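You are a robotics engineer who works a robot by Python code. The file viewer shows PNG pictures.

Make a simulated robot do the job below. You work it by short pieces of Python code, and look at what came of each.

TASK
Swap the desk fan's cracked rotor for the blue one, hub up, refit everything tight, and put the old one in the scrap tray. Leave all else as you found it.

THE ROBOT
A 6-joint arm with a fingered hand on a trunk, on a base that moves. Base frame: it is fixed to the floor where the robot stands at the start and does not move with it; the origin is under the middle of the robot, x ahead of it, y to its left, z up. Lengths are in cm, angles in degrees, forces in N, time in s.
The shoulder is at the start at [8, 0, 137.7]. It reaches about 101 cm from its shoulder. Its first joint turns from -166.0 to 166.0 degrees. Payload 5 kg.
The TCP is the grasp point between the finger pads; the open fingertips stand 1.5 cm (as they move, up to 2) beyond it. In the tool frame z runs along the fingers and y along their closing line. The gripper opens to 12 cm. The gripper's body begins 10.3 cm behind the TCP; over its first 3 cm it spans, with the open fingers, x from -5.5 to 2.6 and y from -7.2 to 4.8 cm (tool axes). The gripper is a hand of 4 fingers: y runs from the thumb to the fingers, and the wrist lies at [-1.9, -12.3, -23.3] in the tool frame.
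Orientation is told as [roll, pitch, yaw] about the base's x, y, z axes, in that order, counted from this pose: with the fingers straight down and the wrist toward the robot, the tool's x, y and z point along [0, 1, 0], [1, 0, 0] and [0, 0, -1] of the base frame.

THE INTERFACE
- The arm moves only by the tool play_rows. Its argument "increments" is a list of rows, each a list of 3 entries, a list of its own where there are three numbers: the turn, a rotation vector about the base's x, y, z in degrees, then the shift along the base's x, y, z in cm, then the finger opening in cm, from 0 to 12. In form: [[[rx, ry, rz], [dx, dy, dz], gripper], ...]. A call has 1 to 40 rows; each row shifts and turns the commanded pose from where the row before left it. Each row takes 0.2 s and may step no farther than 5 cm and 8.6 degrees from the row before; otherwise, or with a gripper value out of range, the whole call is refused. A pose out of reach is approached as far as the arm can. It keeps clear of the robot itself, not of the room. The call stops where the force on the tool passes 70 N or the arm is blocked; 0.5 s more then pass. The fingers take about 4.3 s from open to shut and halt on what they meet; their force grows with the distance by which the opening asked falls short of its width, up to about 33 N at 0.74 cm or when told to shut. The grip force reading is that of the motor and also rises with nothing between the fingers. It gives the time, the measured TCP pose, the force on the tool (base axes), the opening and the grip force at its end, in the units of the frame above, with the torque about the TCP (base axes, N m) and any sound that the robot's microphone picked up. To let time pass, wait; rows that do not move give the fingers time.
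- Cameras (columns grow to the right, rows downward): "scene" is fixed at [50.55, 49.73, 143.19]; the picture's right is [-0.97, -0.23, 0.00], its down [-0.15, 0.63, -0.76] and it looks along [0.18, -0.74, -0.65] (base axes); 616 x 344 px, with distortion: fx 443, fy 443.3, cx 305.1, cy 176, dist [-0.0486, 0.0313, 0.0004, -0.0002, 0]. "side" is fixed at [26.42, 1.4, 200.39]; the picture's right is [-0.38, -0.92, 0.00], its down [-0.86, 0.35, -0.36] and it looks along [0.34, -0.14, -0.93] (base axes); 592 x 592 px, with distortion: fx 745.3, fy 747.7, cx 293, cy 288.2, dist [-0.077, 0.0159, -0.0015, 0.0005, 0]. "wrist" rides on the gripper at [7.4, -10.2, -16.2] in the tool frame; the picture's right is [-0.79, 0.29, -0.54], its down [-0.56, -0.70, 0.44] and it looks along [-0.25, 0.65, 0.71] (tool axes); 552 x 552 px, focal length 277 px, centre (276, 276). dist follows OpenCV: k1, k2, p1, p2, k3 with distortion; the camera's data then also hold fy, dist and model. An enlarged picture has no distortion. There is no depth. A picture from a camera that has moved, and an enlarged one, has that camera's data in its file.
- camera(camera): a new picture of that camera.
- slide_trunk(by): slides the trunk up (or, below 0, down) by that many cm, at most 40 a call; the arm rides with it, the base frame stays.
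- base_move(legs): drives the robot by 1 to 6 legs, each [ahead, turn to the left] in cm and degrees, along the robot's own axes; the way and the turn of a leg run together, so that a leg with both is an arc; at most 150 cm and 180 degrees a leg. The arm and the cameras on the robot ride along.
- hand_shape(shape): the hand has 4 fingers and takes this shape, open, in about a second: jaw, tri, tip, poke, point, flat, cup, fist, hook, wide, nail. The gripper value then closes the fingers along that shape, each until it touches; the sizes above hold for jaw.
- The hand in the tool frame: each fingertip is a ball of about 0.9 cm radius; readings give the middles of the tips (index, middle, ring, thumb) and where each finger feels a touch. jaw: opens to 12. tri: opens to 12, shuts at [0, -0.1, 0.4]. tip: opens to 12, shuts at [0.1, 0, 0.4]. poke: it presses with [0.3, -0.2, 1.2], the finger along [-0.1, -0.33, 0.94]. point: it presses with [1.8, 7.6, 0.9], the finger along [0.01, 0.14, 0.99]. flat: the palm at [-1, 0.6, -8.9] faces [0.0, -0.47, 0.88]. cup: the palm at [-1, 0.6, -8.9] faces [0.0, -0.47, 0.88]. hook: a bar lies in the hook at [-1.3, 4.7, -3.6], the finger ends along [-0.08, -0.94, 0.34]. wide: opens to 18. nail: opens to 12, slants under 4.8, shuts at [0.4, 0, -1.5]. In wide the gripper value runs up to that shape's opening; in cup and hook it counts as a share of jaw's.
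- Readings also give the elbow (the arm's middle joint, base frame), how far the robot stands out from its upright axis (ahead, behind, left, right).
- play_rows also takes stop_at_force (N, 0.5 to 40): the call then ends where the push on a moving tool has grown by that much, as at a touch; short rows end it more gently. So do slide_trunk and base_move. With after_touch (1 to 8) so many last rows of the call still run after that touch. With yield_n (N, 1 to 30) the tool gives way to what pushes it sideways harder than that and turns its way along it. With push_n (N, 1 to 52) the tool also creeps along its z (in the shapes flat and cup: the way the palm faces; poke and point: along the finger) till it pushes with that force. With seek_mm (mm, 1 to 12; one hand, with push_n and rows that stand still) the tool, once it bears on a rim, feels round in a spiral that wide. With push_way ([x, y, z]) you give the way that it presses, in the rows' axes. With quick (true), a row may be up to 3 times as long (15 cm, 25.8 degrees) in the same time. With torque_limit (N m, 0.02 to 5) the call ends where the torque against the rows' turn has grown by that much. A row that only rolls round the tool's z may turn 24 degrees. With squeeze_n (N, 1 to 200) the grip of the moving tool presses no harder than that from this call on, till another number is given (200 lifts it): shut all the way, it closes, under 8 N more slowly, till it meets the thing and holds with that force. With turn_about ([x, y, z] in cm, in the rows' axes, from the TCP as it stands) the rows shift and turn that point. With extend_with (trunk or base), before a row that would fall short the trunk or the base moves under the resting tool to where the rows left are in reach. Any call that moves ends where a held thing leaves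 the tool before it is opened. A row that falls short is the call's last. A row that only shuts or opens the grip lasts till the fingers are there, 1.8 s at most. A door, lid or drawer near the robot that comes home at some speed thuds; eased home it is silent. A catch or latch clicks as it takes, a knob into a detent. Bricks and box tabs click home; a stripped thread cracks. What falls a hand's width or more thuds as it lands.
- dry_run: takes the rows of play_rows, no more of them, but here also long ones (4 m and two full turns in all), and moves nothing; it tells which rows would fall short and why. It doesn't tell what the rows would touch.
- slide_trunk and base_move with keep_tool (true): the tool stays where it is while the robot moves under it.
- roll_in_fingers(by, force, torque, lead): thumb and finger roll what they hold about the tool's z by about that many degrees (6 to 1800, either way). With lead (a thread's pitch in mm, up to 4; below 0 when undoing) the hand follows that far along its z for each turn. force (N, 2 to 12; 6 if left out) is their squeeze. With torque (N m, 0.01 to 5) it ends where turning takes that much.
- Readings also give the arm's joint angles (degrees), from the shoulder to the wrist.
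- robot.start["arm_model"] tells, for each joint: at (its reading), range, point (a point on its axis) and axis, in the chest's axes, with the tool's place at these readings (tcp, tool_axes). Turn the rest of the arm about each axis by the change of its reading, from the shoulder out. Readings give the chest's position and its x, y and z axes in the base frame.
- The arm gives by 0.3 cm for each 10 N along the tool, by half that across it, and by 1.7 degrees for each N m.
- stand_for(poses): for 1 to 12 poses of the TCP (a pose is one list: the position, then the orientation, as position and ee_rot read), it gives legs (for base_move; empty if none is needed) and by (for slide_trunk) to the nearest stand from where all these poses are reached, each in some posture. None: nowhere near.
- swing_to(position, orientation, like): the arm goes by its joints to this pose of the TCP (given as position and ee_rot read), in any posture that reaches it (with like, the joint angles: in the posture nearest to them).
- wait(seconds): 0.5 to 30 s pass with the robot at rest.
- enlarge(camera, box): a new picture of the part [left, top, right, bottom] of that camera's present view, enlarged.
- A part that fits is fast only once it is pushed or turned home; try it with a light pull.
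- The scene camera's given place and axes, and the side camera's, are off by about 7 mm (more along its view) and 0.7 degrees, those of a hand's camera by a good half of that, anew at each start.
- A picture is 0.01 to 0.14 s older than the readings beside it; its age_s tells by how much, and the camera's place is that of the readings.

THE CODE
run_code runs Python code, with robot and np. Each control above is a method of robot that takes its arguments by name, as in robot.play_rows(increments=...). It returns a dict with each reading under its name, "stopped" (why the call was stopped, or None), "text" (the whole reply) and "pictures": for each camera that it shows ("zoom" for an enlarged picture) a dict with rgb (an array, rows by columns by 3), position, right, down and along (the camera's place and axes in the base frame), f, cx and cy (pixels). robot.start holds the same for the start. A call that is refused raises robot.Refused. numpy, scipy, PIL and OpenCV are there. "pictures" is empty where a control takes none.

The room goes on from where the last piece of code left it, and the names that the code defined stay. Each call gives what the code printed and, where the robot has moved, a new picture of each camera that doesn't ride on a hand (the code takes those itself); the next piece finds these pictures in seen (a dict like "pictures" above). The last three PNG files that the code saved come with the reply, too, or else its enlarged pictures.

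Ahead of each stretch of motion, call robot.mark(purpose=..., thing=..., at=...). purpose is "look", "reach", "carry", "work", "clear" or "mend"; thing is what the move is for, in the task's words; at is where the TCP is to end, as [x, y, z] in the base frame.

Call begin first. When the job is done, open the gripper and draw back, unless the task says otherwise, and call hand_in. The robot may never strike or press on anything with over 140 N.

Request:
begin()

```text
The code runs in /workdir/runs/start0.
t: 0.0
position: [34.94, -26.09, 97.24]
ee_rot: [-0.1, -0.1, 0.0]
ft_force: [-0.7, -0.7, -0.5]
wrist_torque: [0.01, -0.03, 0.01]
width: 11.95
grasp_force: 0.1
shape: jaw
fingertips: [[0.81, 6.78, 0.4], [-1.34, 6.89, 0.41], [-3.59, 6.85, 0.01], [-0.07, -6.9, 0.31]]
joint angles: [62.4, 3.9, 0.0, 135.5, 36.1, -115.2, -39.5]
elbow: [10.85, -5.65, 97.01]
trunk travel left (down, up): [-65.6, 18.4]
robot x, y, heading: [0.06, -0.03, 0.0]
stands out: [44.2, 29.6, 33.8, 33.8]
chest position: [-0.02, 0.06, 137.77]
chest axes: [[1.0, 0.0, 0.0], [0.0, 1.0, 0.0001], [0.0, -0.0001, 1.0]]
at 0 s; pictures: scene, side
```

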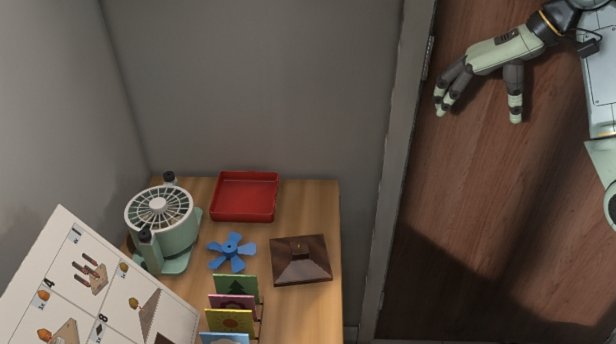

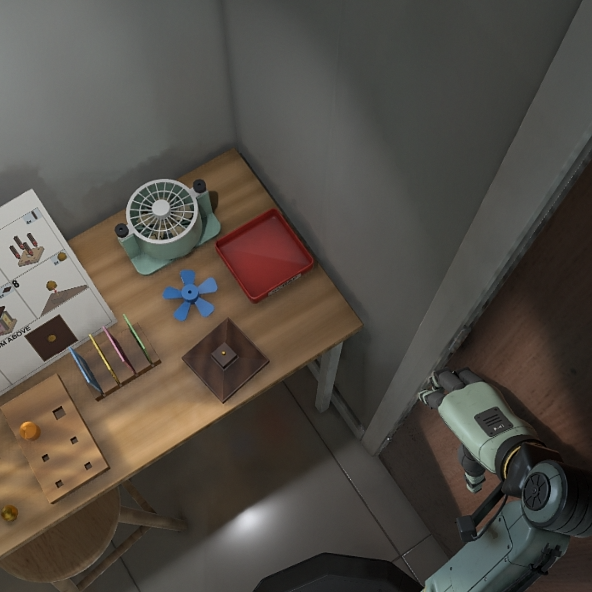

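```python
print(robot.start.keys())
print(robot.start['arm_model'])
for k,v in robot.start['pictures'].items():
    print(k,{a:b for a,b in v.items() if a!='rgb'})
from PIL import Image
r=robot.enlarge(camera='side',box=[105,165,235,295]); Image.fromarray(r['pictures']['zoom']['rgb']).save('a.png'); zs1=r['pictures']['zoom']
print({a:b for a,b in zs1.items() if a!='rgb'}, zs1['rgb'].shape)
r=robot.enlarge(camera='scene',box=[110,160,230,280]); Image.fromarray(r['pictures']['zoom']['rgb']).save('b.png'); zc1=r['pictures']['zoom']
print({a:b for a,b in zc1.items() if a!='rgb'}, zc1['rgb'].shape)
r=robot.enlarge(camera='side',box=[140,190,330,380]); Image.fromarray(r['pictures']['zoom']['rgb']).save('c.png'); zs2=r['pictures']['zoom']
```

```text
dict_keys(['stopped', 'text', 't', 'position', 'ee_rot', 'ft_force', 'wrist_torque', 'width', 'grasp_force', 'shape', 'fingertips', 'joint angles', 'elbow', 'trunk travel left (down, up)', 'robot x, y, heading', 'stands out', 'chest position', 'chest axes', 'pictures', 'arm_model'])
{'at': [62.39, 3.93, 0.0, 135.55, 36.09, -115.17, -39.52], 'range': [[-164.0, 164.0], [-66.0, 124.0], [0.0, 0.0], [2.0, 147.0], [-164.0, 164.0], [-115.0, 115.0], [-172.0, 172.0]], 'point': [[7.99, 0.01, 10.51], [7.99, 0.01, 0.01], [8.38, -0.73, -12.18], [11.08, -5.89, -40.34], [15.72, -14.76, -34.59], [22.68, -28.06, -17.02], [26.89, -28.07, -22.61]], 'axis': [[0.0, -0.0001, -1.0], [-0.8861, -0.4635, 0.0], [0.0, 0.0, 0.0], [-0.8861, -0.4635, 0.0], [0.3011, -0.5757, 0.7602], [-0.5084, -0.7714, -0.3827], [0.6021, -0.0007, -0.7984]], 'slides': [False, False, False, False, False, False, False], 'tcp': [34.98, -26.14, -40.32], 'tool_axes': [[0.0004, 1.0, -0.0006], [1.0, -0.0004, 0.0004], [0.0004, -0.0006, -1.0]]}
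scene {'position': array([ 50.55,  49.73, 143.19]), 'right': array([-0.9723, -0.2339,  0.    ]), 'down': array([-0.1513,  0.6288, -0.7627]), 'along': array([ 0.1784, -0.7416, -0.6467]), 'f': 443.0, 'cx': 305.1, 'cy': 176.0, 'fy': 443.3, 'dist': array([-0.0486,  0.0313,  0.0004, -0.0002,  0.    ]), 'model': 'radial', 'age_s': 0.129}
wrist {'position': array([ 24.94, -18.8 , 113.52]), 'right': array([ 0.2866, -0.7892,  0.5432]), 'down': array([-0.7012, -0.5591, -0.4425]), 'along': array([ 0.6529, -0.2541, -0.7135]), 'f': 277.3, 'cx': 276.0, 'cy': 276.0, 'age_s': 0.133}
side {'position': array([ 26.42,   1.4 , 200.39]), 'right': array([-0.3813, -0.9245,  0.    ]), 'down': array([-0.8608,  0.355 , -0.3646]), 'along': array([ 0.3371, -0.139 , -0.9312]), 'f': 745.3, 'cx': 293.0, 'cy': 288.2, 'fy': 747.7, 'dist': array([-0.077 ,  0.0159, -0.0015,  0.0005,  0.    ]), 'model': 'radial', 'age_s': 0.113}
{'position': array([ 26.42,   1.4 , 200.39]), 'right': array([-0.3813, -0.9245,  0.    ]), 'down': array([-0.8608,  0.355 , -0.3646]), 'along': array([ 0.3371, -0.139 , -0.9312]), 'f': 3361.5, 'cx': 853.8, 'cy': 558.9, 'age_s': 0.113} (592, 592, 3)
{'position': array([ 50.55,  49.73, 143.19]), 'right': array([-0.9723, -0.2339,  0.    ]), 'down': array([-0.1513,  0.6288, -0.7627]), 'along': array([ 0.1784, -0.7416, -0.6467]), 'f': 1267.9, 'cx': 697.6, 'cy': 46.1, 'age_s': 0.129} (346, 616, 3)
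at 0 s; pictures: a.png, b.png, c.png
```

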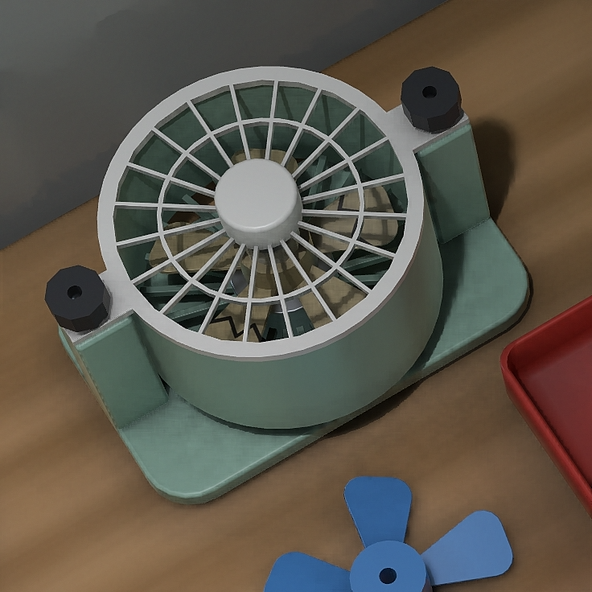

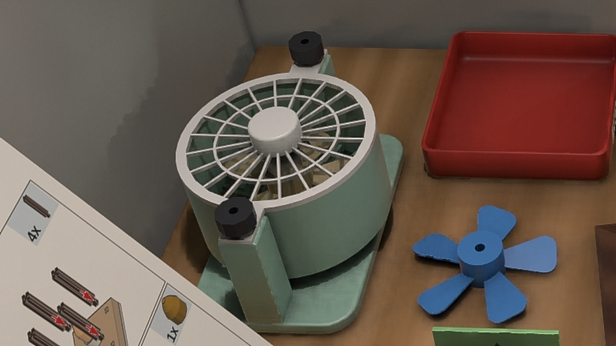

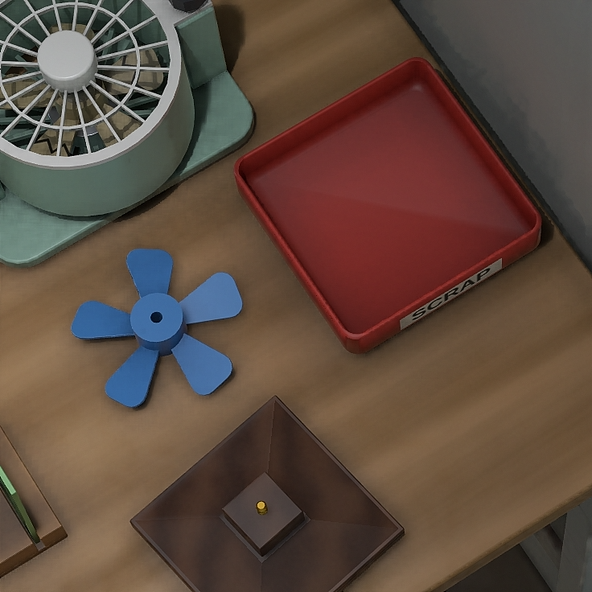

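```python
import cv2
def ray(p,uv):
    f=p['f']; fy=p.get('fy',f)
    if 'dist' in p:
        K=np.array([[f,0,p['cx']],[0,fy,p['cy']],[0,0,1.]])
        x,y=cv2.undistortPoints(np.array([[uv]],float),K,np.array(p['dist']))[0,0]
    else:
        x=(uv[0]-p['cx'])/f; y=(uv[1]-p['cy'])/fy
    d=np.array(p['along'])+x*np.array(p['right'])+y*np.array(p['down'])
    return np.array(p['position'],float), d/np.linalg.norm(d)
def tri(*obs):
    A=np.zeros((3,3));b=np.zeros(3);rs=[]
    for p,uv in obs:
        o,d=ray(p,uv);M=np.eye(3)-np.outer(d,d);A+=M;b+=M@o;rs.append((o,M))
    X=np.linalg.solve(A,b)
    return X.round(2),[round(float(np.linalg.norm(M@(X-o))),2) for o,M in rs]
def onz(p,uv,z):
    o,d=ray(p,uv);return (o+d*(z-o[2])/d[2]).round(2)
def proj(p,X):
    v=np.array(X,float)-p['position'];z=v@p['along'];x=v@p['right']/z;y=v@p['down']/z
    if 'dist' in p:
        k1,k2,p1,p2,k3=p['dist'];r=x*x+y*y;s=1+k1*r+k2*r*r+k3*r**3
        x,y=x*s+2*p1*x*y+p2*(r+2*x*x),y*s+p1*(r+2*y*y)+2*p2*x*y
    return np.array([p['cx']+p['f']*x,p['cy']+p.get('fy',p['f'])*y])
def zoom(cam,box,name=None):
    z=robot.enlarge(camera=cam,box=[int(b) for b in box])['pictures']['zoom']
    if name: Image.fromarray(z['rgb']).save(name)
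    return z
S0=robot.start['pictures']['side'];C0=robot.start['pictures']['scene']
print('nutL',tri((zs1,(74,291)),(zc1,(234,211))))
print('nutR',tri((zs1,(429,92)),(zc1,(306,41))))
print('guard knob',tri((zs1,(256,194)),(zc1,(273,124))))
print('blue hub',tri((zs1,(387.5,576)),(zc1,(480,247.5))))
print('table corner',tri((S0,(363,325)),(C0,(339,180))))
print('table corner',tri((S0,(234,148)),(C0,(151,177))))
Image.fromarray(robot.start['pictures']['wrist']['rgb']).save('a.png')
zs3=zoom('side',[112,160,212,260],'b.png')
zc3=zoom('scene',[112,168,215,226],'c.png')
```

```text
nutL (array([88.26,  7.32, 88.03]), [0.26, 0.26])
nutR (array([91.18, -7.68, 88.09]), [0.33, 0.33])
guard knob (array([89.8 , -0.21, 87.64]), [0.31, 0.31])
blue hub (array([76.63,  0.25, 79.89]), [0.37, 0.37])
table corner (array([ 60.37, -25.63,  77.67]), [0.47, 0.47])
table corner (array([102.88, -17.49,  76.81]), [0.57, 0.57])
at 0 s; pictures: a.png, b.png, c.png
```

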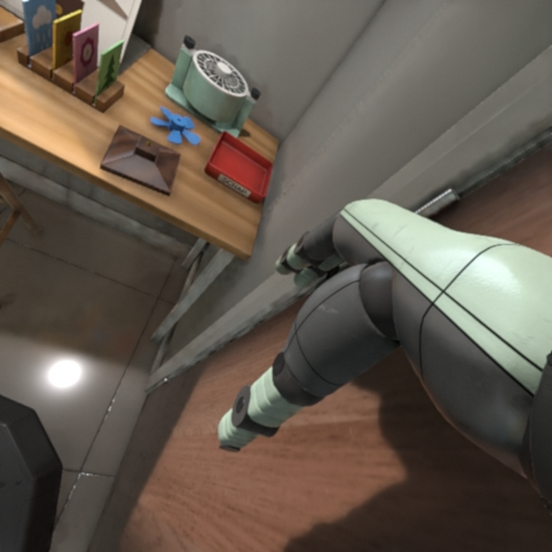

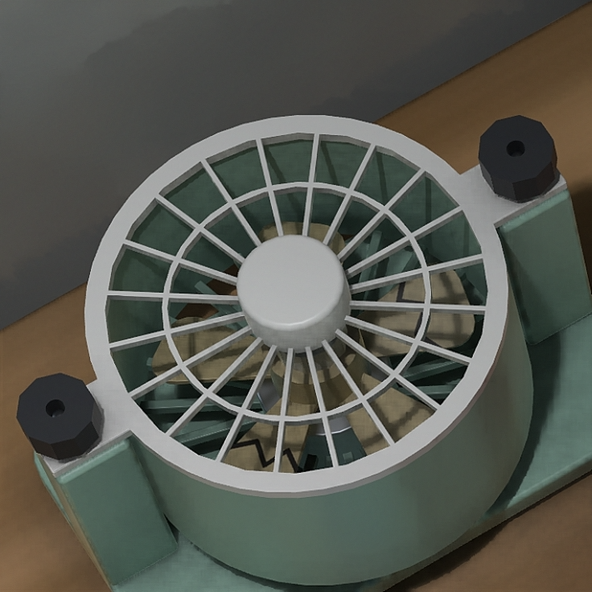

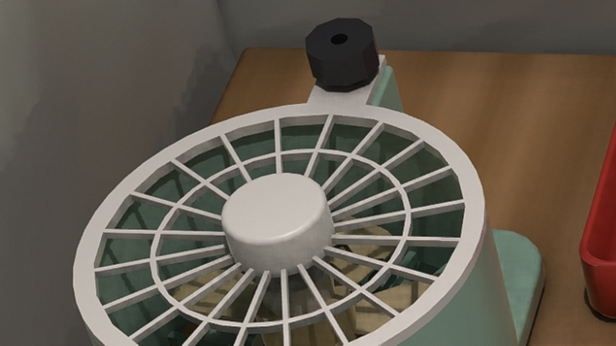

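```python
W0=robot.start['pictures']['wrist']
for n,uv in dict(doorframe=(380,454),doorframe2=(362,440),leg=(322,411),doorbottom=(450,552),stool=(185,527),basefront=(330,553),basef2=(262,580),basef3=(400,566)).items():
    print(n,onz(S0,uv,0),onz(S0,uv,30))
for n,uv in dict(c1=(363,325),c2=(234,148),edge=(0,556),back=(70,238),trayA=(217,243),trayB=(274,209),trayC=(314,260),trayD=(254,299),roof1=(228,318),roof2=(269,360),roof3=(224,402),roof4=(182,358),rack1=(161,362),rack2=(130,318),rack3=(98,401),sheet1=(117,322)).items():
    print(n,onz(S0,uv,77.5))
print('sheet top',tri((S0,(32,189)),(C0,(59,204))))
print('sheet bot',tri((S0,(117,322)),(C0,(199,313))))
# top-down rectified map
def topmap(p,z,x0,x1,y0,y1,s):
    xs=np.arange(x1,x0,-1/s);ys=np.arange(y1,y0,-1/s)
    X,Y=np.meshgrid(xs,ys,indexing='ij')
    P=np.stack([X,Y,np.full_like(X,z)],-1).reshape(-1,3)
    uv=proj(p,P).T.reshape(X.shape+(2,)).astype(np.float32)
    im=cv2.remap(p['rgb'],uv[...,0],uv[...,1],cv2.INTER_CUBIC)
    for x in range(int(np.ceil(x0/5)*5),int(x1)+1,5):
        r=int((x1-x)*s);cv2.line(im,(0,r),(im.shape[1],r),(255,255,0),1) if x%10==0 else None;cv2.putText(im,str(x),(2,r-2),0,0.4,(255,255,255),1)
    for y in range(int(np.ceil(y0/5)*5),int(y1)+1,5):
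        c=int((y1-y)*s);cv2.line(im,(c,0),(c,im.shape[0]),(255,255,0),1) if y%10==0 else None;cv2.putText(im,str(y),(c+2,12),0,0.4,(255,255,255),1)
    return im
zb=zoom('side',[0,120,400,520])
Image.fromarray(topmap(zb,77.5,45,110,-35,40,12)).save('a.png')
poses=[[88.3,7.3,87,0,0,0],[91.2,-7.7,87,0,0,0],[89.8,0,82,0,0,0],[76.6,0,79,0,0,0],[77,-15,80,0,0,0],[64,-15,79,0,0,0],[90,0,96,0,0,0]]
print(robot.stand_for(poses=poses)['text'])
```

```text
doorframe [ 46.28 -31.91   0.  ] [ 43.31 -26.92  30.  ]
doorframe2 [ 51.54 -29.     0.  ] [ 47.78 -24.44  30.  ]
leg [ 62.9  -22.17   0.  ] [ 57.44 -18.64  30.  ]
doorbottom [ 16.52 -38.1    0.  ] [ 18.   -32.19  30.  ]
stool [48.38 22.63  0.  ] [45.09 19.45 30.  ]
basefront [28.24 -9.58  0.  ] [27.96 -7.93 30.  ]
basef2 [28.77  8.94  0.  ] [28.42  7.82 30.  ]
basef3 [ 18.43 -24.79   0.  ] [ 19.62 -20.87  30.  ]
c1 [ 59.93 -25.58  77.5 ]
c2 [101.8  -17.45  77.5 ]
edge [46.57 43.33 77.5 ]
back [95.57 17.09 77.5 ]
trayA [84.29 -7.53 77.5 ]
trayB [ 86.73 -19.67  77.5 ]
trayC [ 74.48 -22.5   77.5 ]
trayD [71.64 -9.82 77.5 ]
roof1 [70.08 -4.33 77.5 ]
roof2 [60.33 -8.15 77.5 ]
roof3 [56.44  1.53 77.5 ]
roof4 [66.32  5.52 77.5 ]
rack1 [67.02  9.09 77.5 ]
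rack2 [76.62 11.57 77.5 ]
rack3 [64.61 21.18 77.5 ]
sheet1 [76.78 13.92 77.5 ]
sheet top (array([ 91.38,  16.99, 103.2 ]), [0.23, 0.23])
sheet bot (array([76.93, 13.86, 78.28]), [0.44, 0.44])
legs: [[15.0, 0.0]]
by: -10.0
at 0 s; pictures: scene, side, a.png
```

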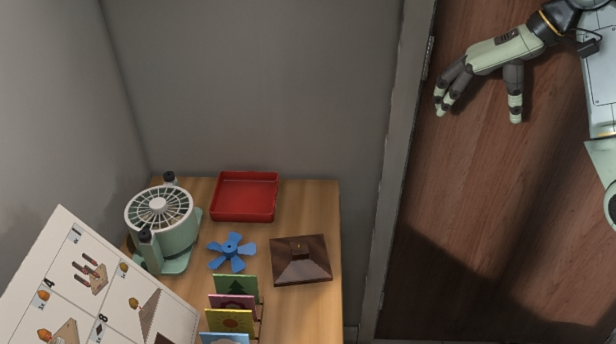

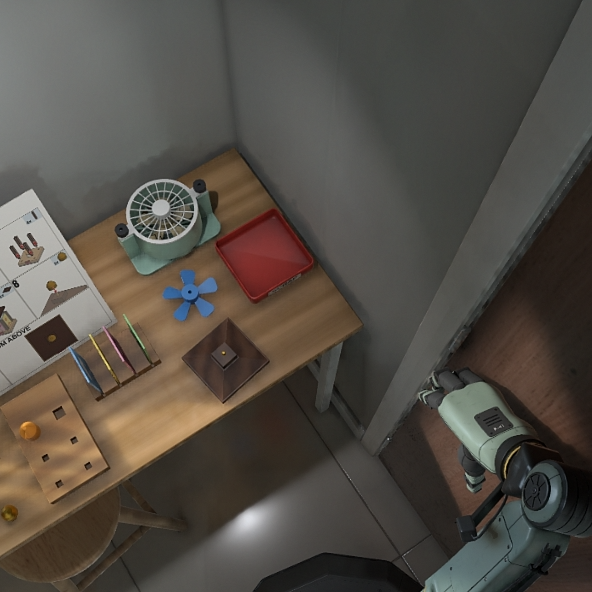

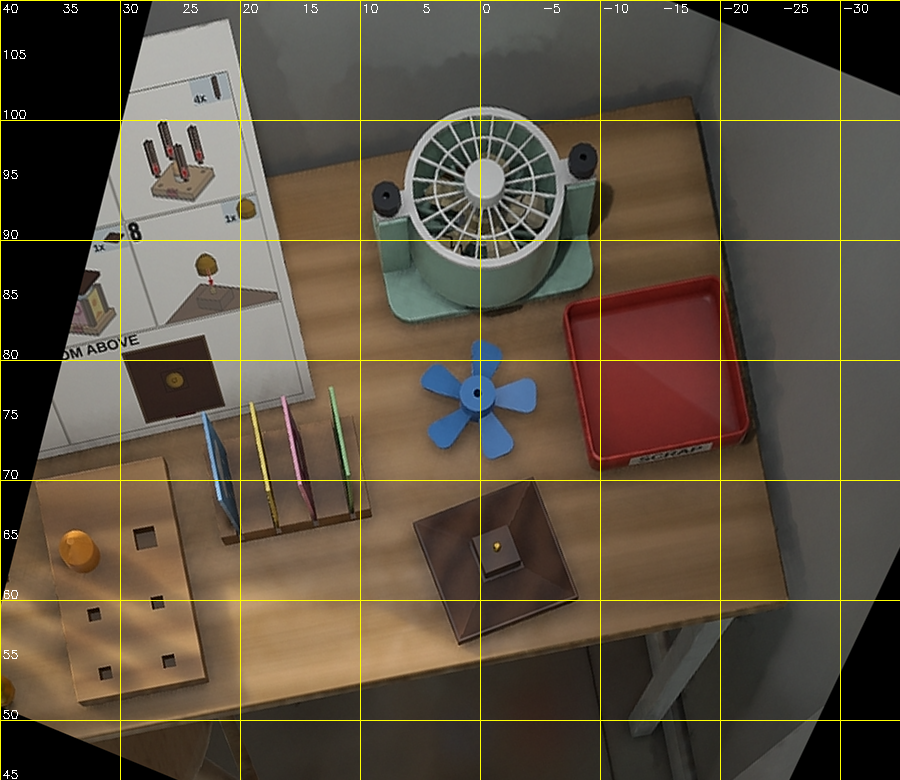

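```python
def zat(cam,X,half,name=None,p=None):
    if p is None: p=robot.camera(camera=cam)['pictures'][cam]
    u,v=proj(p,X);h,w=p['rgb'].shape[:2]
    hx=half*w/h if cam=='scene' else half
    l=min(max(u-hx,0),w-2*hx);t=min(max(v-half,0),h-2*half)
    return zoom(cam,[round(l),round(t),round(l+2*hx),round(t+2*half)],name)
ref={}
for n,X in dict(L=(88.26,7.32,87.5),R=(91.18,-7.68,87.5),B=(76.63,0.25,79),G=(89.8,-0.2,86)).items():
    ref['s'+n]=zat('side',X,32 if n in 'BG' else 20,p=S0);ref['c'+n]=zat('scene',X,25 if n in 'BG' else 16,p=C0)
Image.fromarray(np.hstack([ref['sL']['rgb'],ref['sR']['rgb']])).save('a.png')
Image.fromarray(np.vstack([ref['cL']['rgb'],ref['cR']['rgb'],ref['cB']['rgb']])).save('b.png')
Image.fromarray(np.hstack([ref['sB']['rgb'],ref['sG']['rgb']])).save('c.png')
ref['w0']=zat('wrist',(86,0,82),55,p=W0)
```

```text
at 0 s; pictures: a.png, b.png, c.png
```

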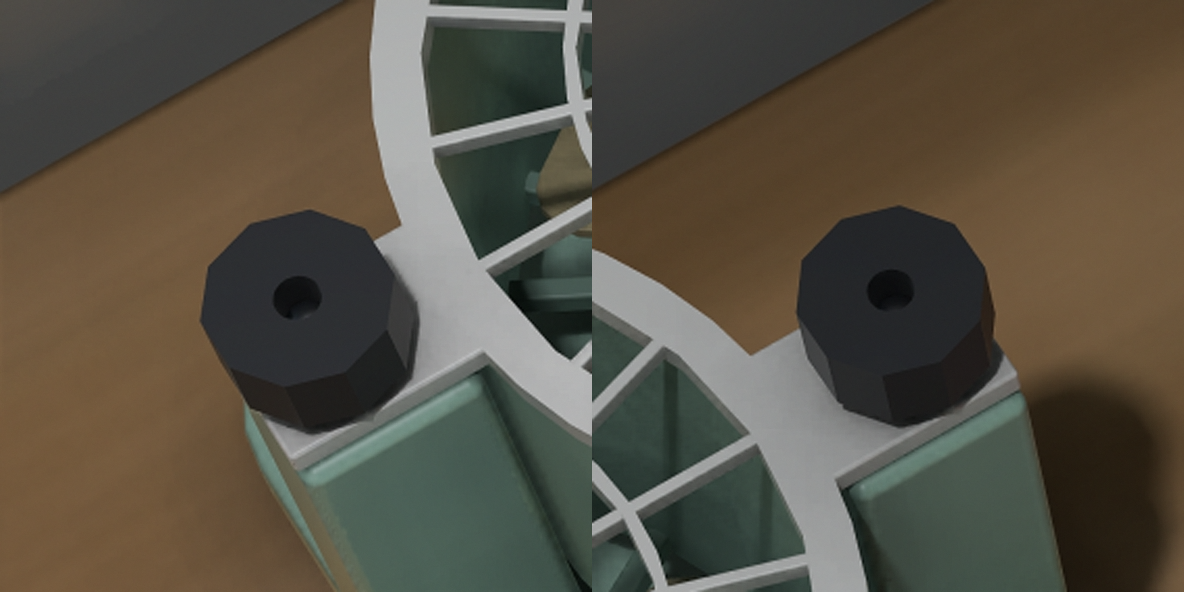

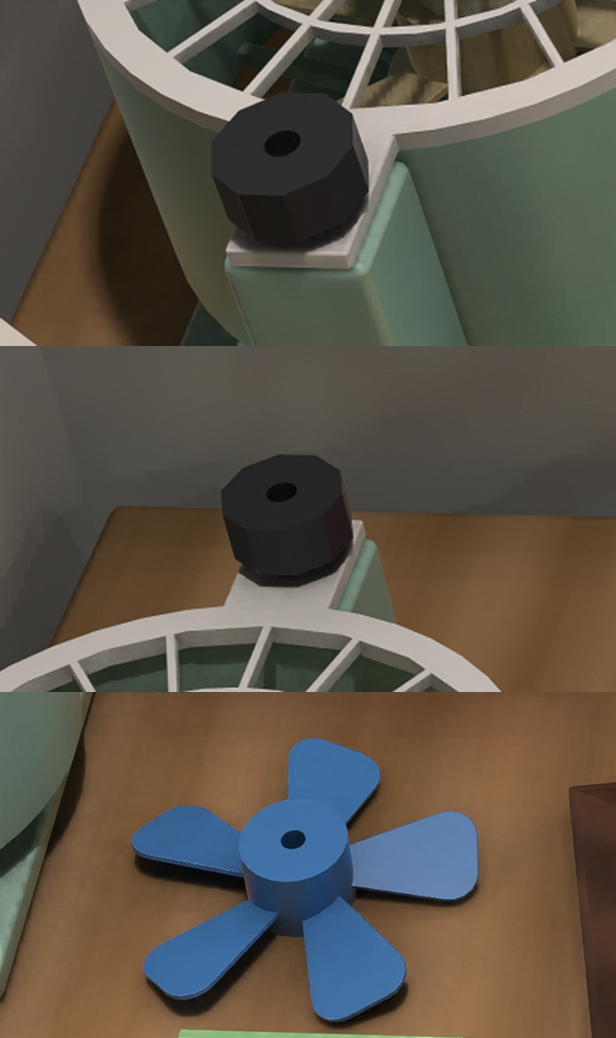

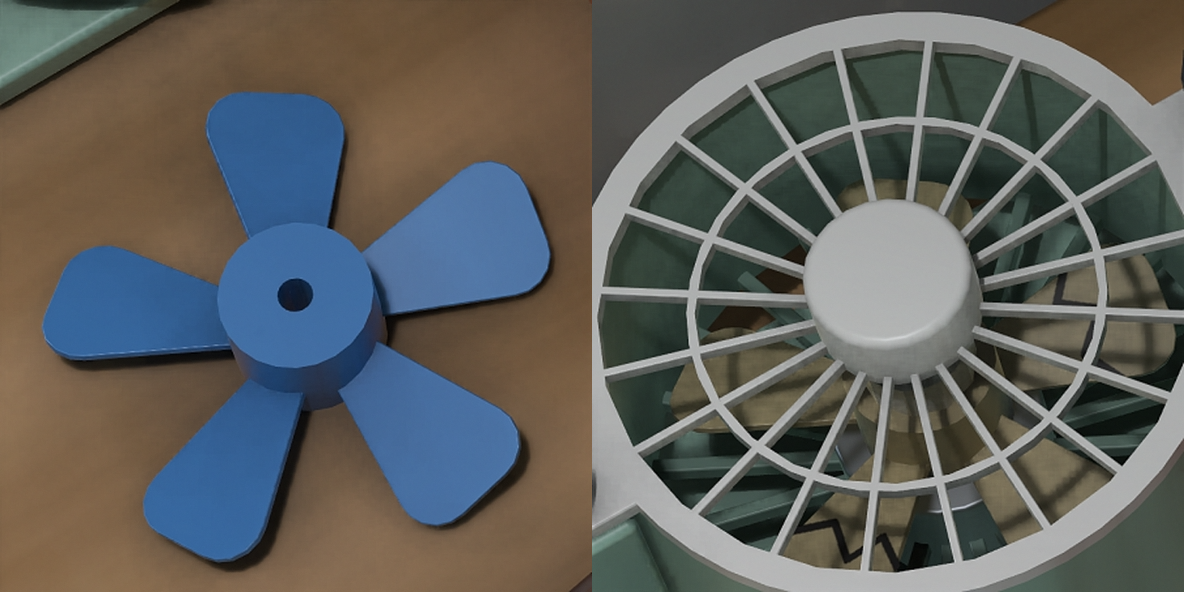

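```python
Image.fromarray(ref['w0']['rgb']).resize((1104,1104),Image.LANCZOS).save('a.png')
z=zoom('side',[340,330,560,550],'b.png')
z=zoom('scene',[380,0,616,132],'c.png')
```

```text
at 0 s; pictures: a.png, b.png, c.png
```

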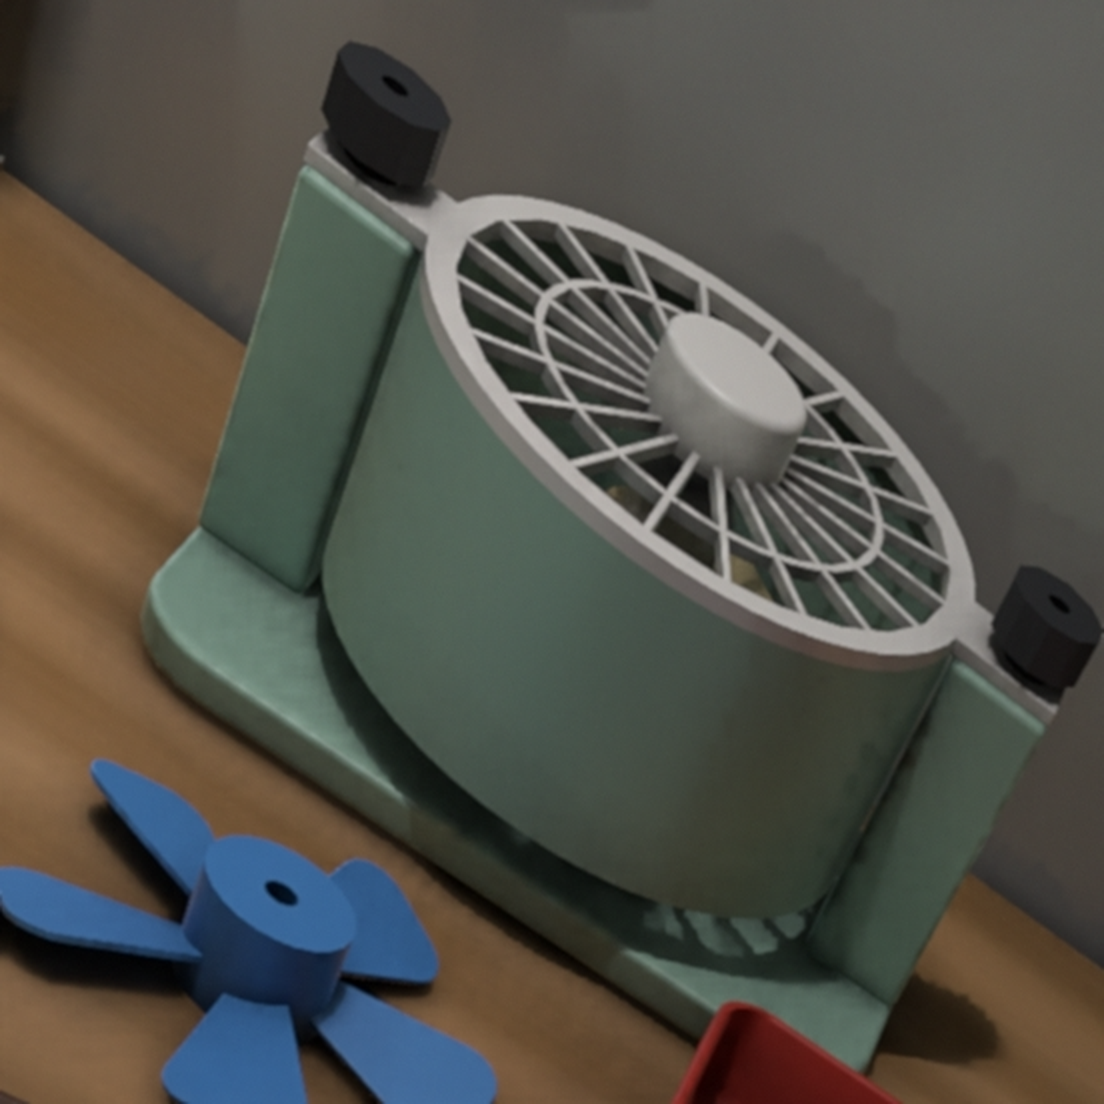

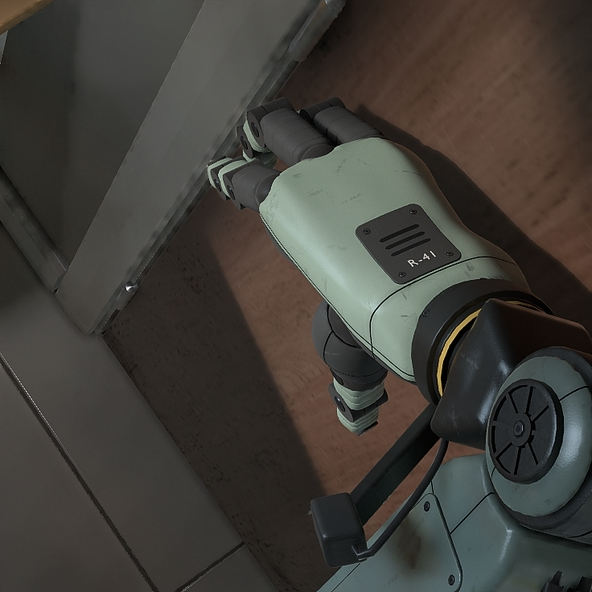

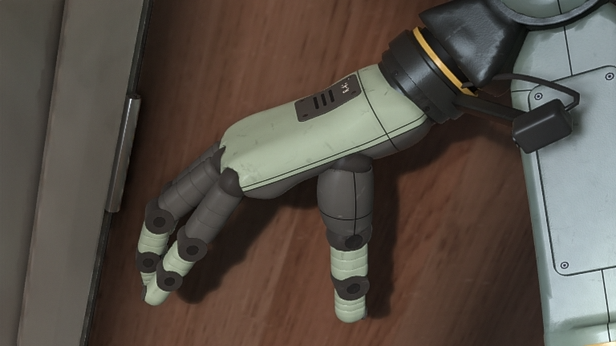

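```python
from scipy.spatial.transform import Rotation as Rot
from scipy.optimize import least_squares
R0=np.array([[0,1,0],[1,0,0],[0,0,-1.]]).T
def Rof(e): return Rot.from_euler('xyz',e,degrees=True).as_matrix()@R0
st=dict(robot.start); G={'g':12.0}
log=[]
def upd(r,show=True):
    global st
    if 'position' in r: st=r; log.append({k:v for k,v in r.items() if k!='pictures'})
    if show:
        print('\n'.join(l for l in r['text'].split('\n') if not l.startswith(('elbow','trunk travel','stands out','chest','robot x'))))
    return r
def smoothpath(pts,rad=3.0):
    pts=[np.array(p,float) for p in pts];out=[pts[0]]
    for i in range(1,len(pts)-1):
        a,b,c=pts[i-1],pts[i],pts[i+1];la=np.linalg.norm(b-a);lc=np.linalg.norm(c-b)
        r=rad[i-1] if hasattr(rad,'__len__') else rad
        p0=b+(a-b)/la*min(r,la/2);p2=b+(c-b)/lc*min(r,lc/2)
        for t in np.linspace(0,1,12): out.append((1-t)**2*p0+2*t*(1-t)*b+t*t*p2)
    out.append(pts[-1]);return np.array(out)
def mkrows(way,rot=None,g=None,step=3.0,rad=3.0,n=None,start=None,hold=0):
    p0=np.array(st['position'] if start is None else start,float)
    P=smoothpath([p0]+list(way),rad);s=np.r_[0,np.cumsum(np.linalg.norm(np.diff(P,axis=0),axis=1))]
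    rv=np.zeros(3) if rot is None else Rot.from_matrix(Rof(rot)@Rof(st['ee_rot']).T).as_rotvec(degrees=True)
    if n is None: n=int(max(2,np.ceil(1.35*s[-1]/step),np.ceil(1.35*np.linalg.norm(rv)/6)))
    t=np.linspace(0,1,n+1);e=0.3*t+0.7*(3*t*t-2*t**3)
    Q=np.stack([np.interp(e*s[-1],s,P[:,k]) for k in range(3)],1)
    if g is None: g=G['g']
    rows=[[(rv*(e[i+1]-e[i])).tolist(),(Q[i+1]-Q[i]).tolist(),float(g)] for i in range(n)]
    return rows+[[[0,0,0],[0,0,0],float(g)]]*hold
def play(rows,show=True,**kw):
    r=robot.play_rows(increments=rows,**kw);G['g']=rows[-1][2];return upd(r,show)
def go(way,rot=None,g=None,step=3.0,rad=3.0,n=None,hold=0,show=True,**kw):
    return play(mkrows(way,rot,g,step,rad,n,hold=hold),show,**kw)
rows=mkrows([[36,-16,98],[60,-5,99]],rot=[0,0,0],rad=8,step=4)
print(robot.dry_run(increments=rows)['text'])
```

```text
every row is in reach
fingertips at the last pose, as now bent (base frame): [[66.8, -4.3, 98.7], [66.9, -6.5, 98.6], [66.9, -8.7, 99.1], [53.1, -5.0, 98.9]]
at 0 s; pictures: scene, side
```

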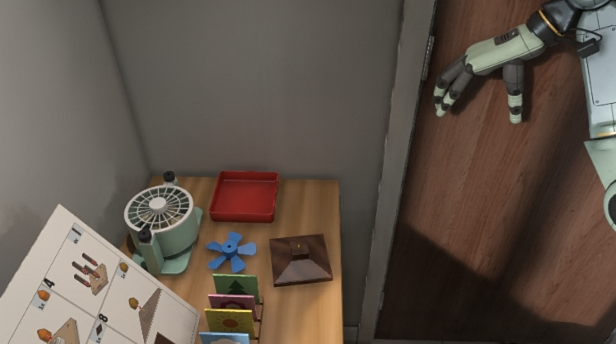

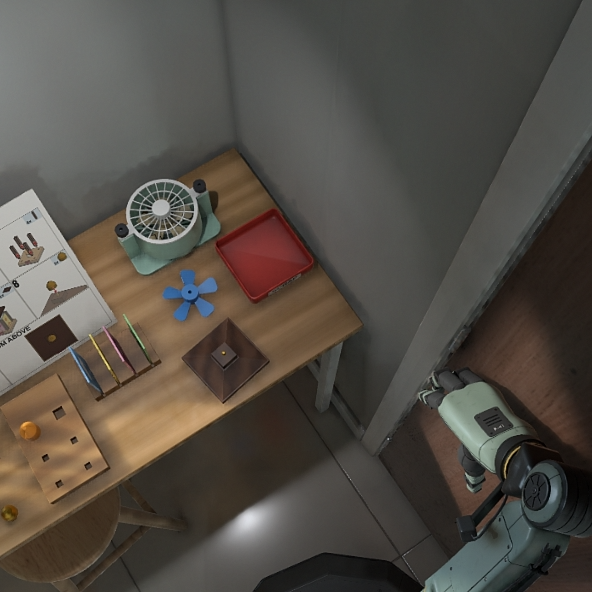

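```python
robot.mark(purpose='reach',thing="fan guard's left thumb nut",at=[88.3,7.3,87.8])
go([[35.5,-16,98],[57,-7,98]],rot=[0,0,0],rad=8,step=4)
upd(robot.hand_shape(shape='tip'))
r=upd(robot.base_move(legs=[[13,11]]));print(r['robot x, y, heading'],r['elbow'],r['stands out'])
W1=robot.camera(camera='wrist')['pictures']['wrist'];Image.fromarray(W1['rgb']).save('a.png');P1=dict(st)
```

```text
t: 2.7
position: [56.85, -7.15, 98.19]
ee_rot: [-0.2, 0.0, 0.0]
ft_force: [0.4, 0.2, -1.4]
wrist_torque: [0.0, 0.01, 0.03]
width: 11.96
grasp_force: 0.0
shape: jaw
fingertips: [[0.81, 6.78, 0.4], [-1.34, 6.89, 0.41], [-3.59, 6.85, 0.01], [-0.01, -7.0, 0.25]]
joint angles: [13.8, 12.1, 0.0, 126.4, 8.4, -102.2, -9.4]
joints allow a turn about the tool's z of: [60.0, -50.0]
t: 3.6
position: [56.8, -7.22, 98.33]
ee_rot: [-0.1, -0.1, 0.0]
ft_force: [0.4, -0.1, -0.3]
wrist_torque: [-0.01, 0.02, 0.01]
width: 11.6
grasp_force: 0.0
shape: tip
fingertips: [[0.02, 6.39, 0.49], [-1.18, -0.37, -4.96], [-3.22, -0.93, -6.3], [-0.01, -7.0, 0.25]]
joint angles: [13.9, 12.0, 0.0, 126.5, 8.5, -102.1, -9.4]
t: 5.5
position: [69.52, 4.92, 98.18]
ee_rot: [-0.1, 0.0, 11.0]
ft_force: [-0.4, -0.4, -1.1]
wrist_torque: [-0.02, 0.0, 0.0]
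width: 11.6
grasp_force: 0.0
shape: tip
fingertips: [[0.02, 6.39, 0.49], [-1.24, -0.42, -5.44], [-3.32, -0.94, -6.62], [-0.01, -7.0, 0.25]]
joint angles: [14.0, 11.9, 0.0, 126.5, 8.5, -102.1, -9.4]
[12.6, 1.36, 11.1] [32.24, 2.21, 98.65] [64.4, 29.6, 33.8, 33.8]
at 6 s; pictures: scene, side, a.png
```

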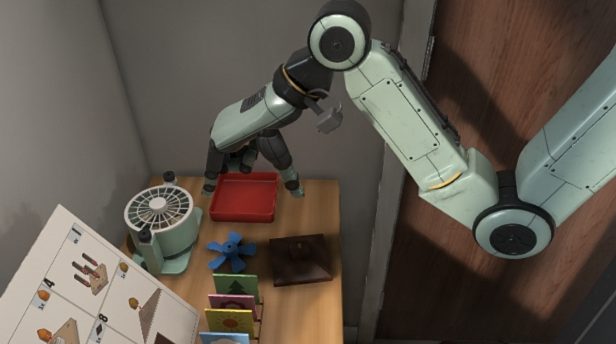

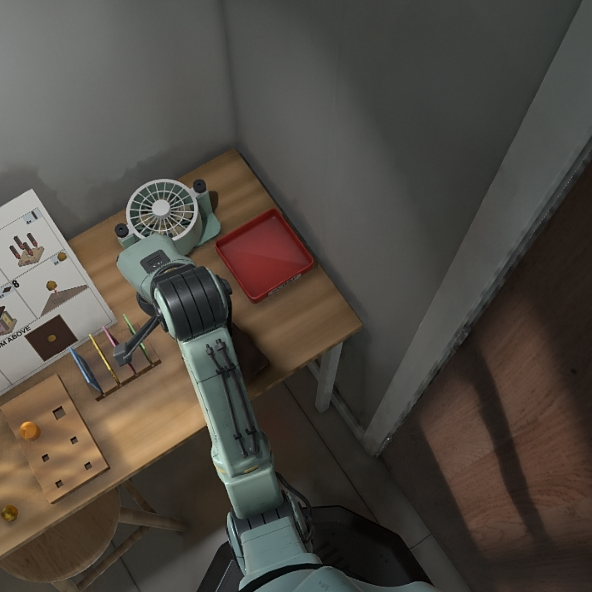

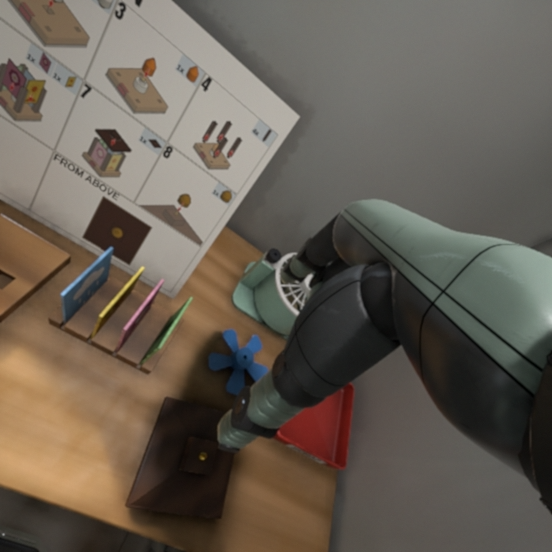

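```python
def grid(p,pts=(),sc=1):
    im=np.ascontiguousarray(p['rgb']).copy()
    im=(255*(im/255.)**0.7).astype(np.uint8)
    for X in pts:
        u,v=proj(p,X);cv2.drawMarker(im,(int(round(u)),int(round(v))),(255,0,0),cv2.MARKER_CROSS,9,1)
    return im
def save(name,*ims,v=False):
    if v:
        w=max(i.shape[1] for i in ims);ims=[np.pad(i,((0,0),(0,w-i.shape[1]),(0,0))) for i in ims];Image.fromarray(np.vstack(ims)).save(name)
    else:
        h=max(i.shape[0] for i in ims);ims=[np.pad(i,((0,h-i.shape[0]),(0,0),(0,0))) for i in ims];Image.fromarray(np.hstack(ims)).save(name)
def tipsW(s=None):
    s=s or st;return np.array(s['position'])+np.array(s['fingertips'])@Rof(s['ee_rot']).T
w1a=zoom('wrist',[226,215,318,307]);w1b=zoom('wrist',[195,315,287,407]);w1c=zoom('wrist',[175,395,267,487]);w1d=zoom('wrist',[230,70,322,162])
save('a.png',grid(w1a),grid(w1b));save('b.png',grid(w1c,tipsW()),grid(w1d))
c1=zoom('scene',[190,140,315,210]);c1b=zoom('scene',[270,228,345,270])
save('c.png',grid(c1,tipsW()),grid(c1b),v=True)
print({a:b for a,b in w1a.items() if a!='rgb'})
```

```text
{'position': array([ 58.24,  10.21, 114.55]), 'right': array([ 0.4306, -0.7202,  0.544 ]), 'down': array([-0.5811, -0.6824, -0.4434]), 'along': array([ 0.6906, -0.1252, -0.7123]), 'f': 1663.5, 'cx': 300.0, 'cy': 366.0, 'age_s': 0.137}
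at 6 s; pictures: a.png, b.png, c.png
```

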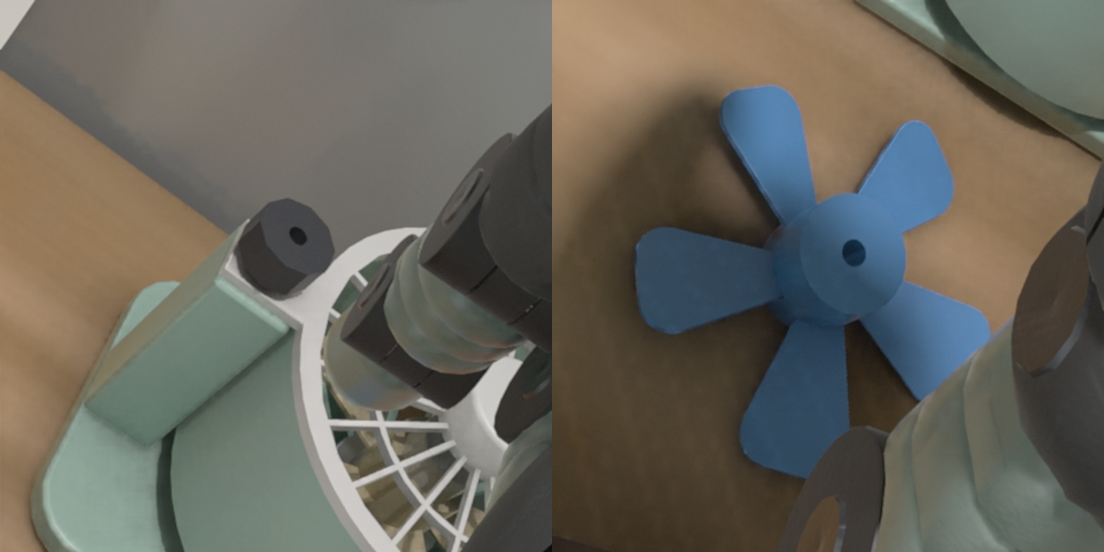

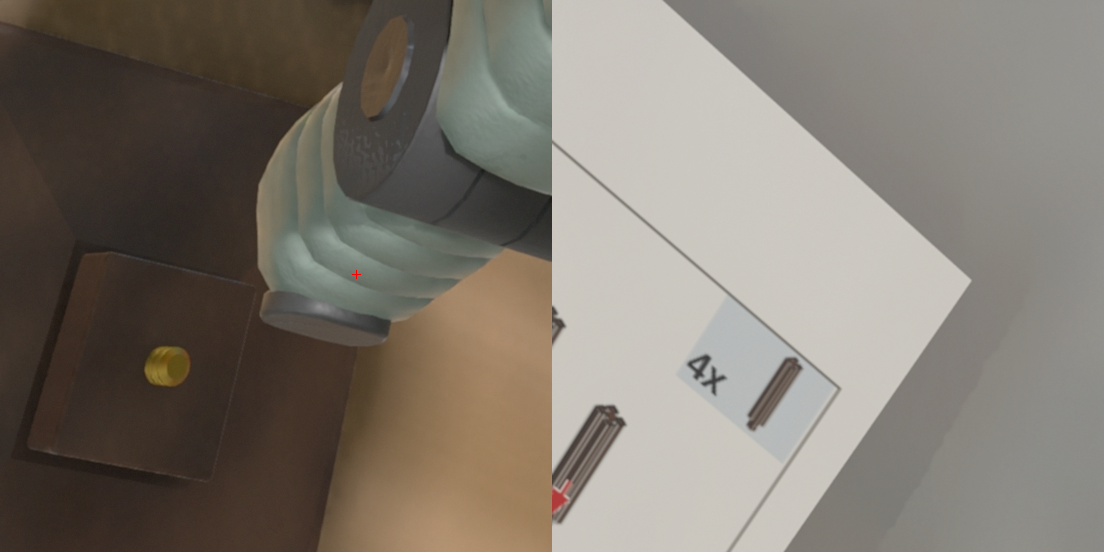

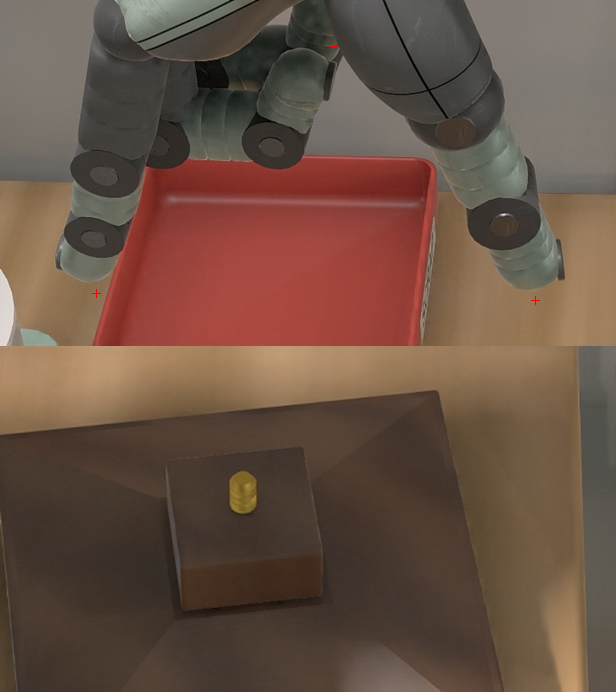

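```python
sh_s=zoom('side',[10,165,70,225]);sh_c=zoom('scene',[30,190,105,232])
tc_s=zoom('side',[335,295,395,355]);tc_c=zoom('scene',[300,160,375,202])
save('a.png',grid(sh_s),grid(tc_s));save('b.png',grid(sh_c),grid(tc_c),v=True)
c1i=zoom('scene',[190,178,233,202]);c1t=zoom('scene',[275,178,318,202])
save('c.png',grid(c1i),grid(c1t),v=True)
```

```text
at 6 s; pictures: a.png, b.png, c.png
```

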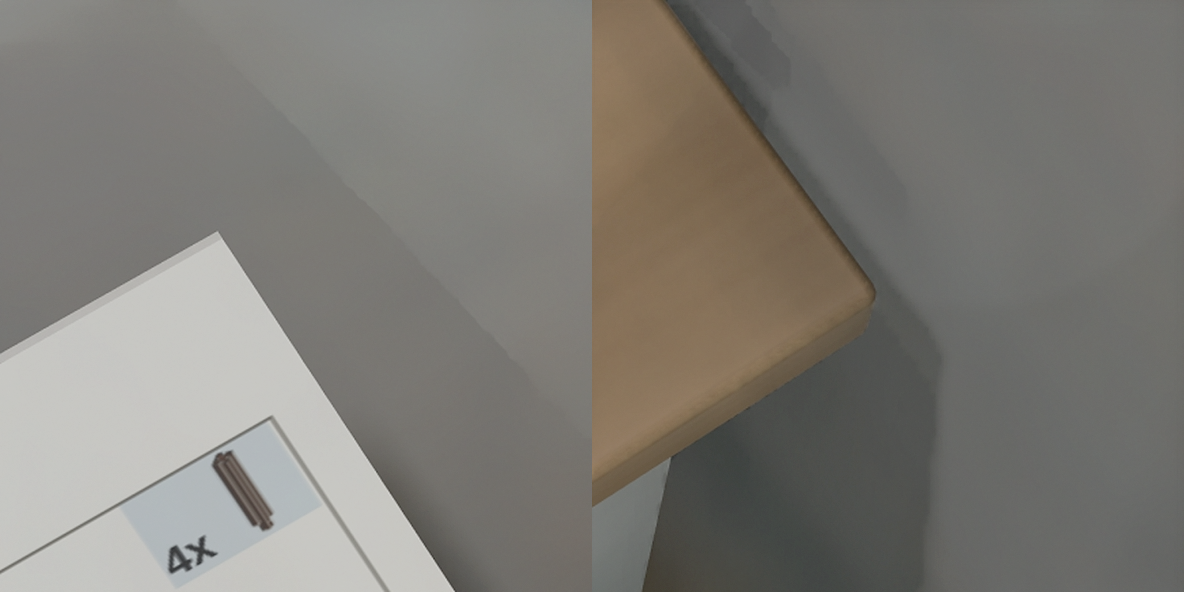

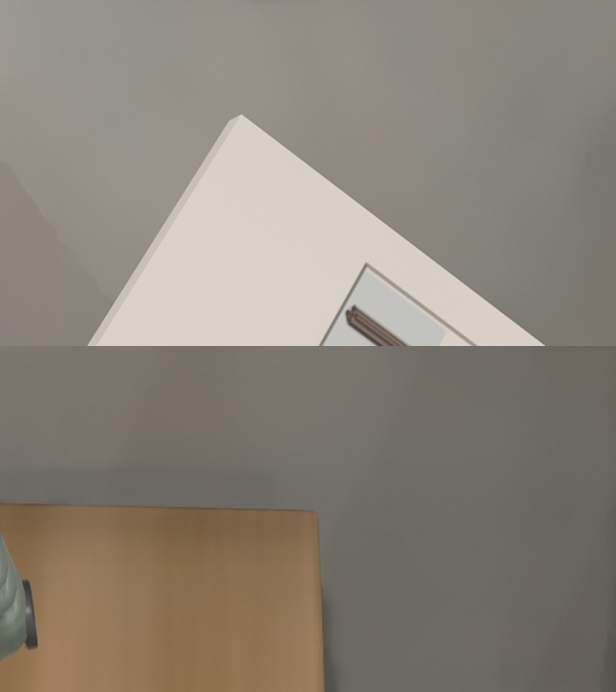

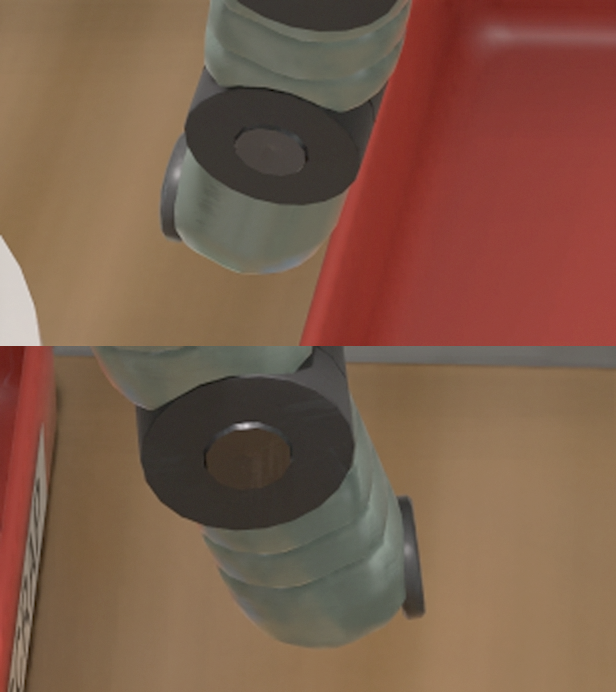

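```python
OBS=[] # (point name or known xyz, cam, pose id, pic, uv, sigma px)
def ob(pt,cam,pid,pic,uv,s=1.0): OBS.append((pt,cam,pid,{k:v for k,v in pic.items() if k!='rgb'},np.array(uv,float),s))
ob('L','side',0,ref['sL'],(297,298),2);ob('L','scene',0,ref['cL'],(282,143),1.5);ob('L','wrist',0,ref['w0'],(197.3,42.3));ob('L','wrist',1,w1a,(298.5,235.5))
ob('R','side',0,ref['sR'],(298.5,290),2);ob('R','scene',0,ref['cR'],(281.5,146),1.5);ob('R','wrist',0,ref['w0'],(529.3,301.3))
ob('B','side',0,ref['sB'],(295,294.5),2);ob('B','scene',0,ref['cB'],(293,147.5));ob('B','wrist',0,ref['w0'],(140.3,446.3));ob('B','wrist',1,w1b,(301.5,252.5))
ob('pin','side',0,zs2,(261,506));ob('pin','scene',0,c1b,(243,132),1.5);ob('pin','wrist',1,w1c,(177,365),1.5)
ob('sh','side',0,sh_s,(272,417),2);ob('sh','scene',0,sh_c,(367,264),1.5);ob('sh','wrist',1,w1d,(288,388))
ob('tc','side',0,tc_s,(284,292),5);ob('tc','scene',0,tc_c,(317,165),3)
T=tipsW();ob(T[0],'scene',0,c1i,(258,192),10);ob(T[3],'scene',0,c1t,(317,209),10);ob(T[3],'wrist',1,w1c,(352,228),12);ob(T[0],'wrist',1,w1a,(387,348),10)
def corr(pic,e):
    A=np.array([pic['right'],pic['down'],pic['along']]).T
    U,_,Vt=np.linalg.svd(A);A=U@Vt
    B=A@Rot.from_rotvec(e[3:6],degrees=True).as_matrix()
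    q=dict(pic);q['position']=pic['position']+A@e[:3];q['right'],q['down'],q['along']=B.T;return q
CAL={}
def bundle(show=True,extra=None):
    names=sorted({o[0] for o in OBS if isinstance(o[0],str)});pids=sorted({o[2] for o in OBS if o[1]=='wrist'})
    X0=[tri(*[(o[3],o[4]) for o in OBS if isinstance(o[0],str) and o[0]==n])[0] for n in names]
    ci={'side':0,'scene':6,'wrist':12};nP=18+6*len(pids)
    def res(x,parts=False):
        out=[]
        for pt,cam,pid,pic,uv,s in OBS:
            e=x[ci[cam]:ci[cam]+6].copy()
            if cam=='wrist' and isinstance(pt,str): k=18+6*pids.index(pid);e+=x[k:k+6]
            X=x[nP+3*names.index(pt):][:3] if isinstance(pt,str) else pt
            out.append((proj(corr(pic,e),X)-uv)/s)
        if parts: return out
        out+= [x[0:6]/[.5,.5,.9,.5,.5,.5],x[6:12]/[.5,.5,.9,.5,.5,.5],x[12:18]/[.3,.3,.4,.3,.3,.3]]
        for i,p in enumerate(pids): out.append(x[18+6*i:24+6*i]/(np.array([.05,.05,.05,.06,.06,.06])*(2 if p==0 else 1)))
        D={n:x[nP+3*i:nP+3*i+3] for i,n in enumerate(names)}
        out.append([(D['L'][2]-D['R'][2])/.02])
        if extra: out.append(extra(D))
        return np.concatenate(out)
    sol=least_squares(res,np.r_[np.zeros(nP),np.ravel(X0)]);x=sol.x
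    sd=np.sqrt(np.diag(np.linalg.inv(sol.jac.T@sol.jac)))
    for c in ci: CAL[c]=x[ci[c]:ci[c]+6]
    D={n:x[nP+3*i:nP+3*i+3] for i,n in enumerate(names)}
    if show:
        print('cost',round(sol.cost,1),'n',len(OBS))
        for c in ci: print(c,CAL[c].round(2),sd[ci[c]:ci[c]+6].round(2))
        for i,n in enumerate(names): print(n,D[n].round(2),sd[nP+3*i:nP+3*i+3].round(2))
        for o,r in zip(OBS,res(x,True)):
            if np.abs(r).max()>1.8: print('  resid',o[0],o[1],o[2],r.round(1))
    return D
def cc(pic,cam): return corr(pic,CAL[cam])
PT=bundle()
```

```text
cost 6.0 n 23
side [-0.03 -0.11  0.44  0.07  0.14  0.03] [0.41 0.39 0.4  0.18 0.19 0.18]
scene [ 0.2   0.68  0.25 -0.53 -0.04  0.37] [0.26 0.19 0.28 0.15 0.21 0.21]
wrist [ 0.06  0.19 -0.51 -0.13  0.08 -0.01] [0.09 0.12 0.17 0.18 0.17 0.15]
B [77.41 -0.22 77.32] [0.14 0.15 0.22]
L [89.22  6.94 85.81] [0.17 0.15 0.22]
R [92.2  -8.31 85.8 ] [0.18 0.18 0.22]
pin [63.93 -1.73 79.86] [0.11 0.15 0.22]
sh [90.61 17.21 98.82] [0.16 0.14 0.19]
tc [ 60.84 -26.69  74.76] [0.18 0.26 0.31]
at 6 s; pictures: none, as the robot has not moved
```

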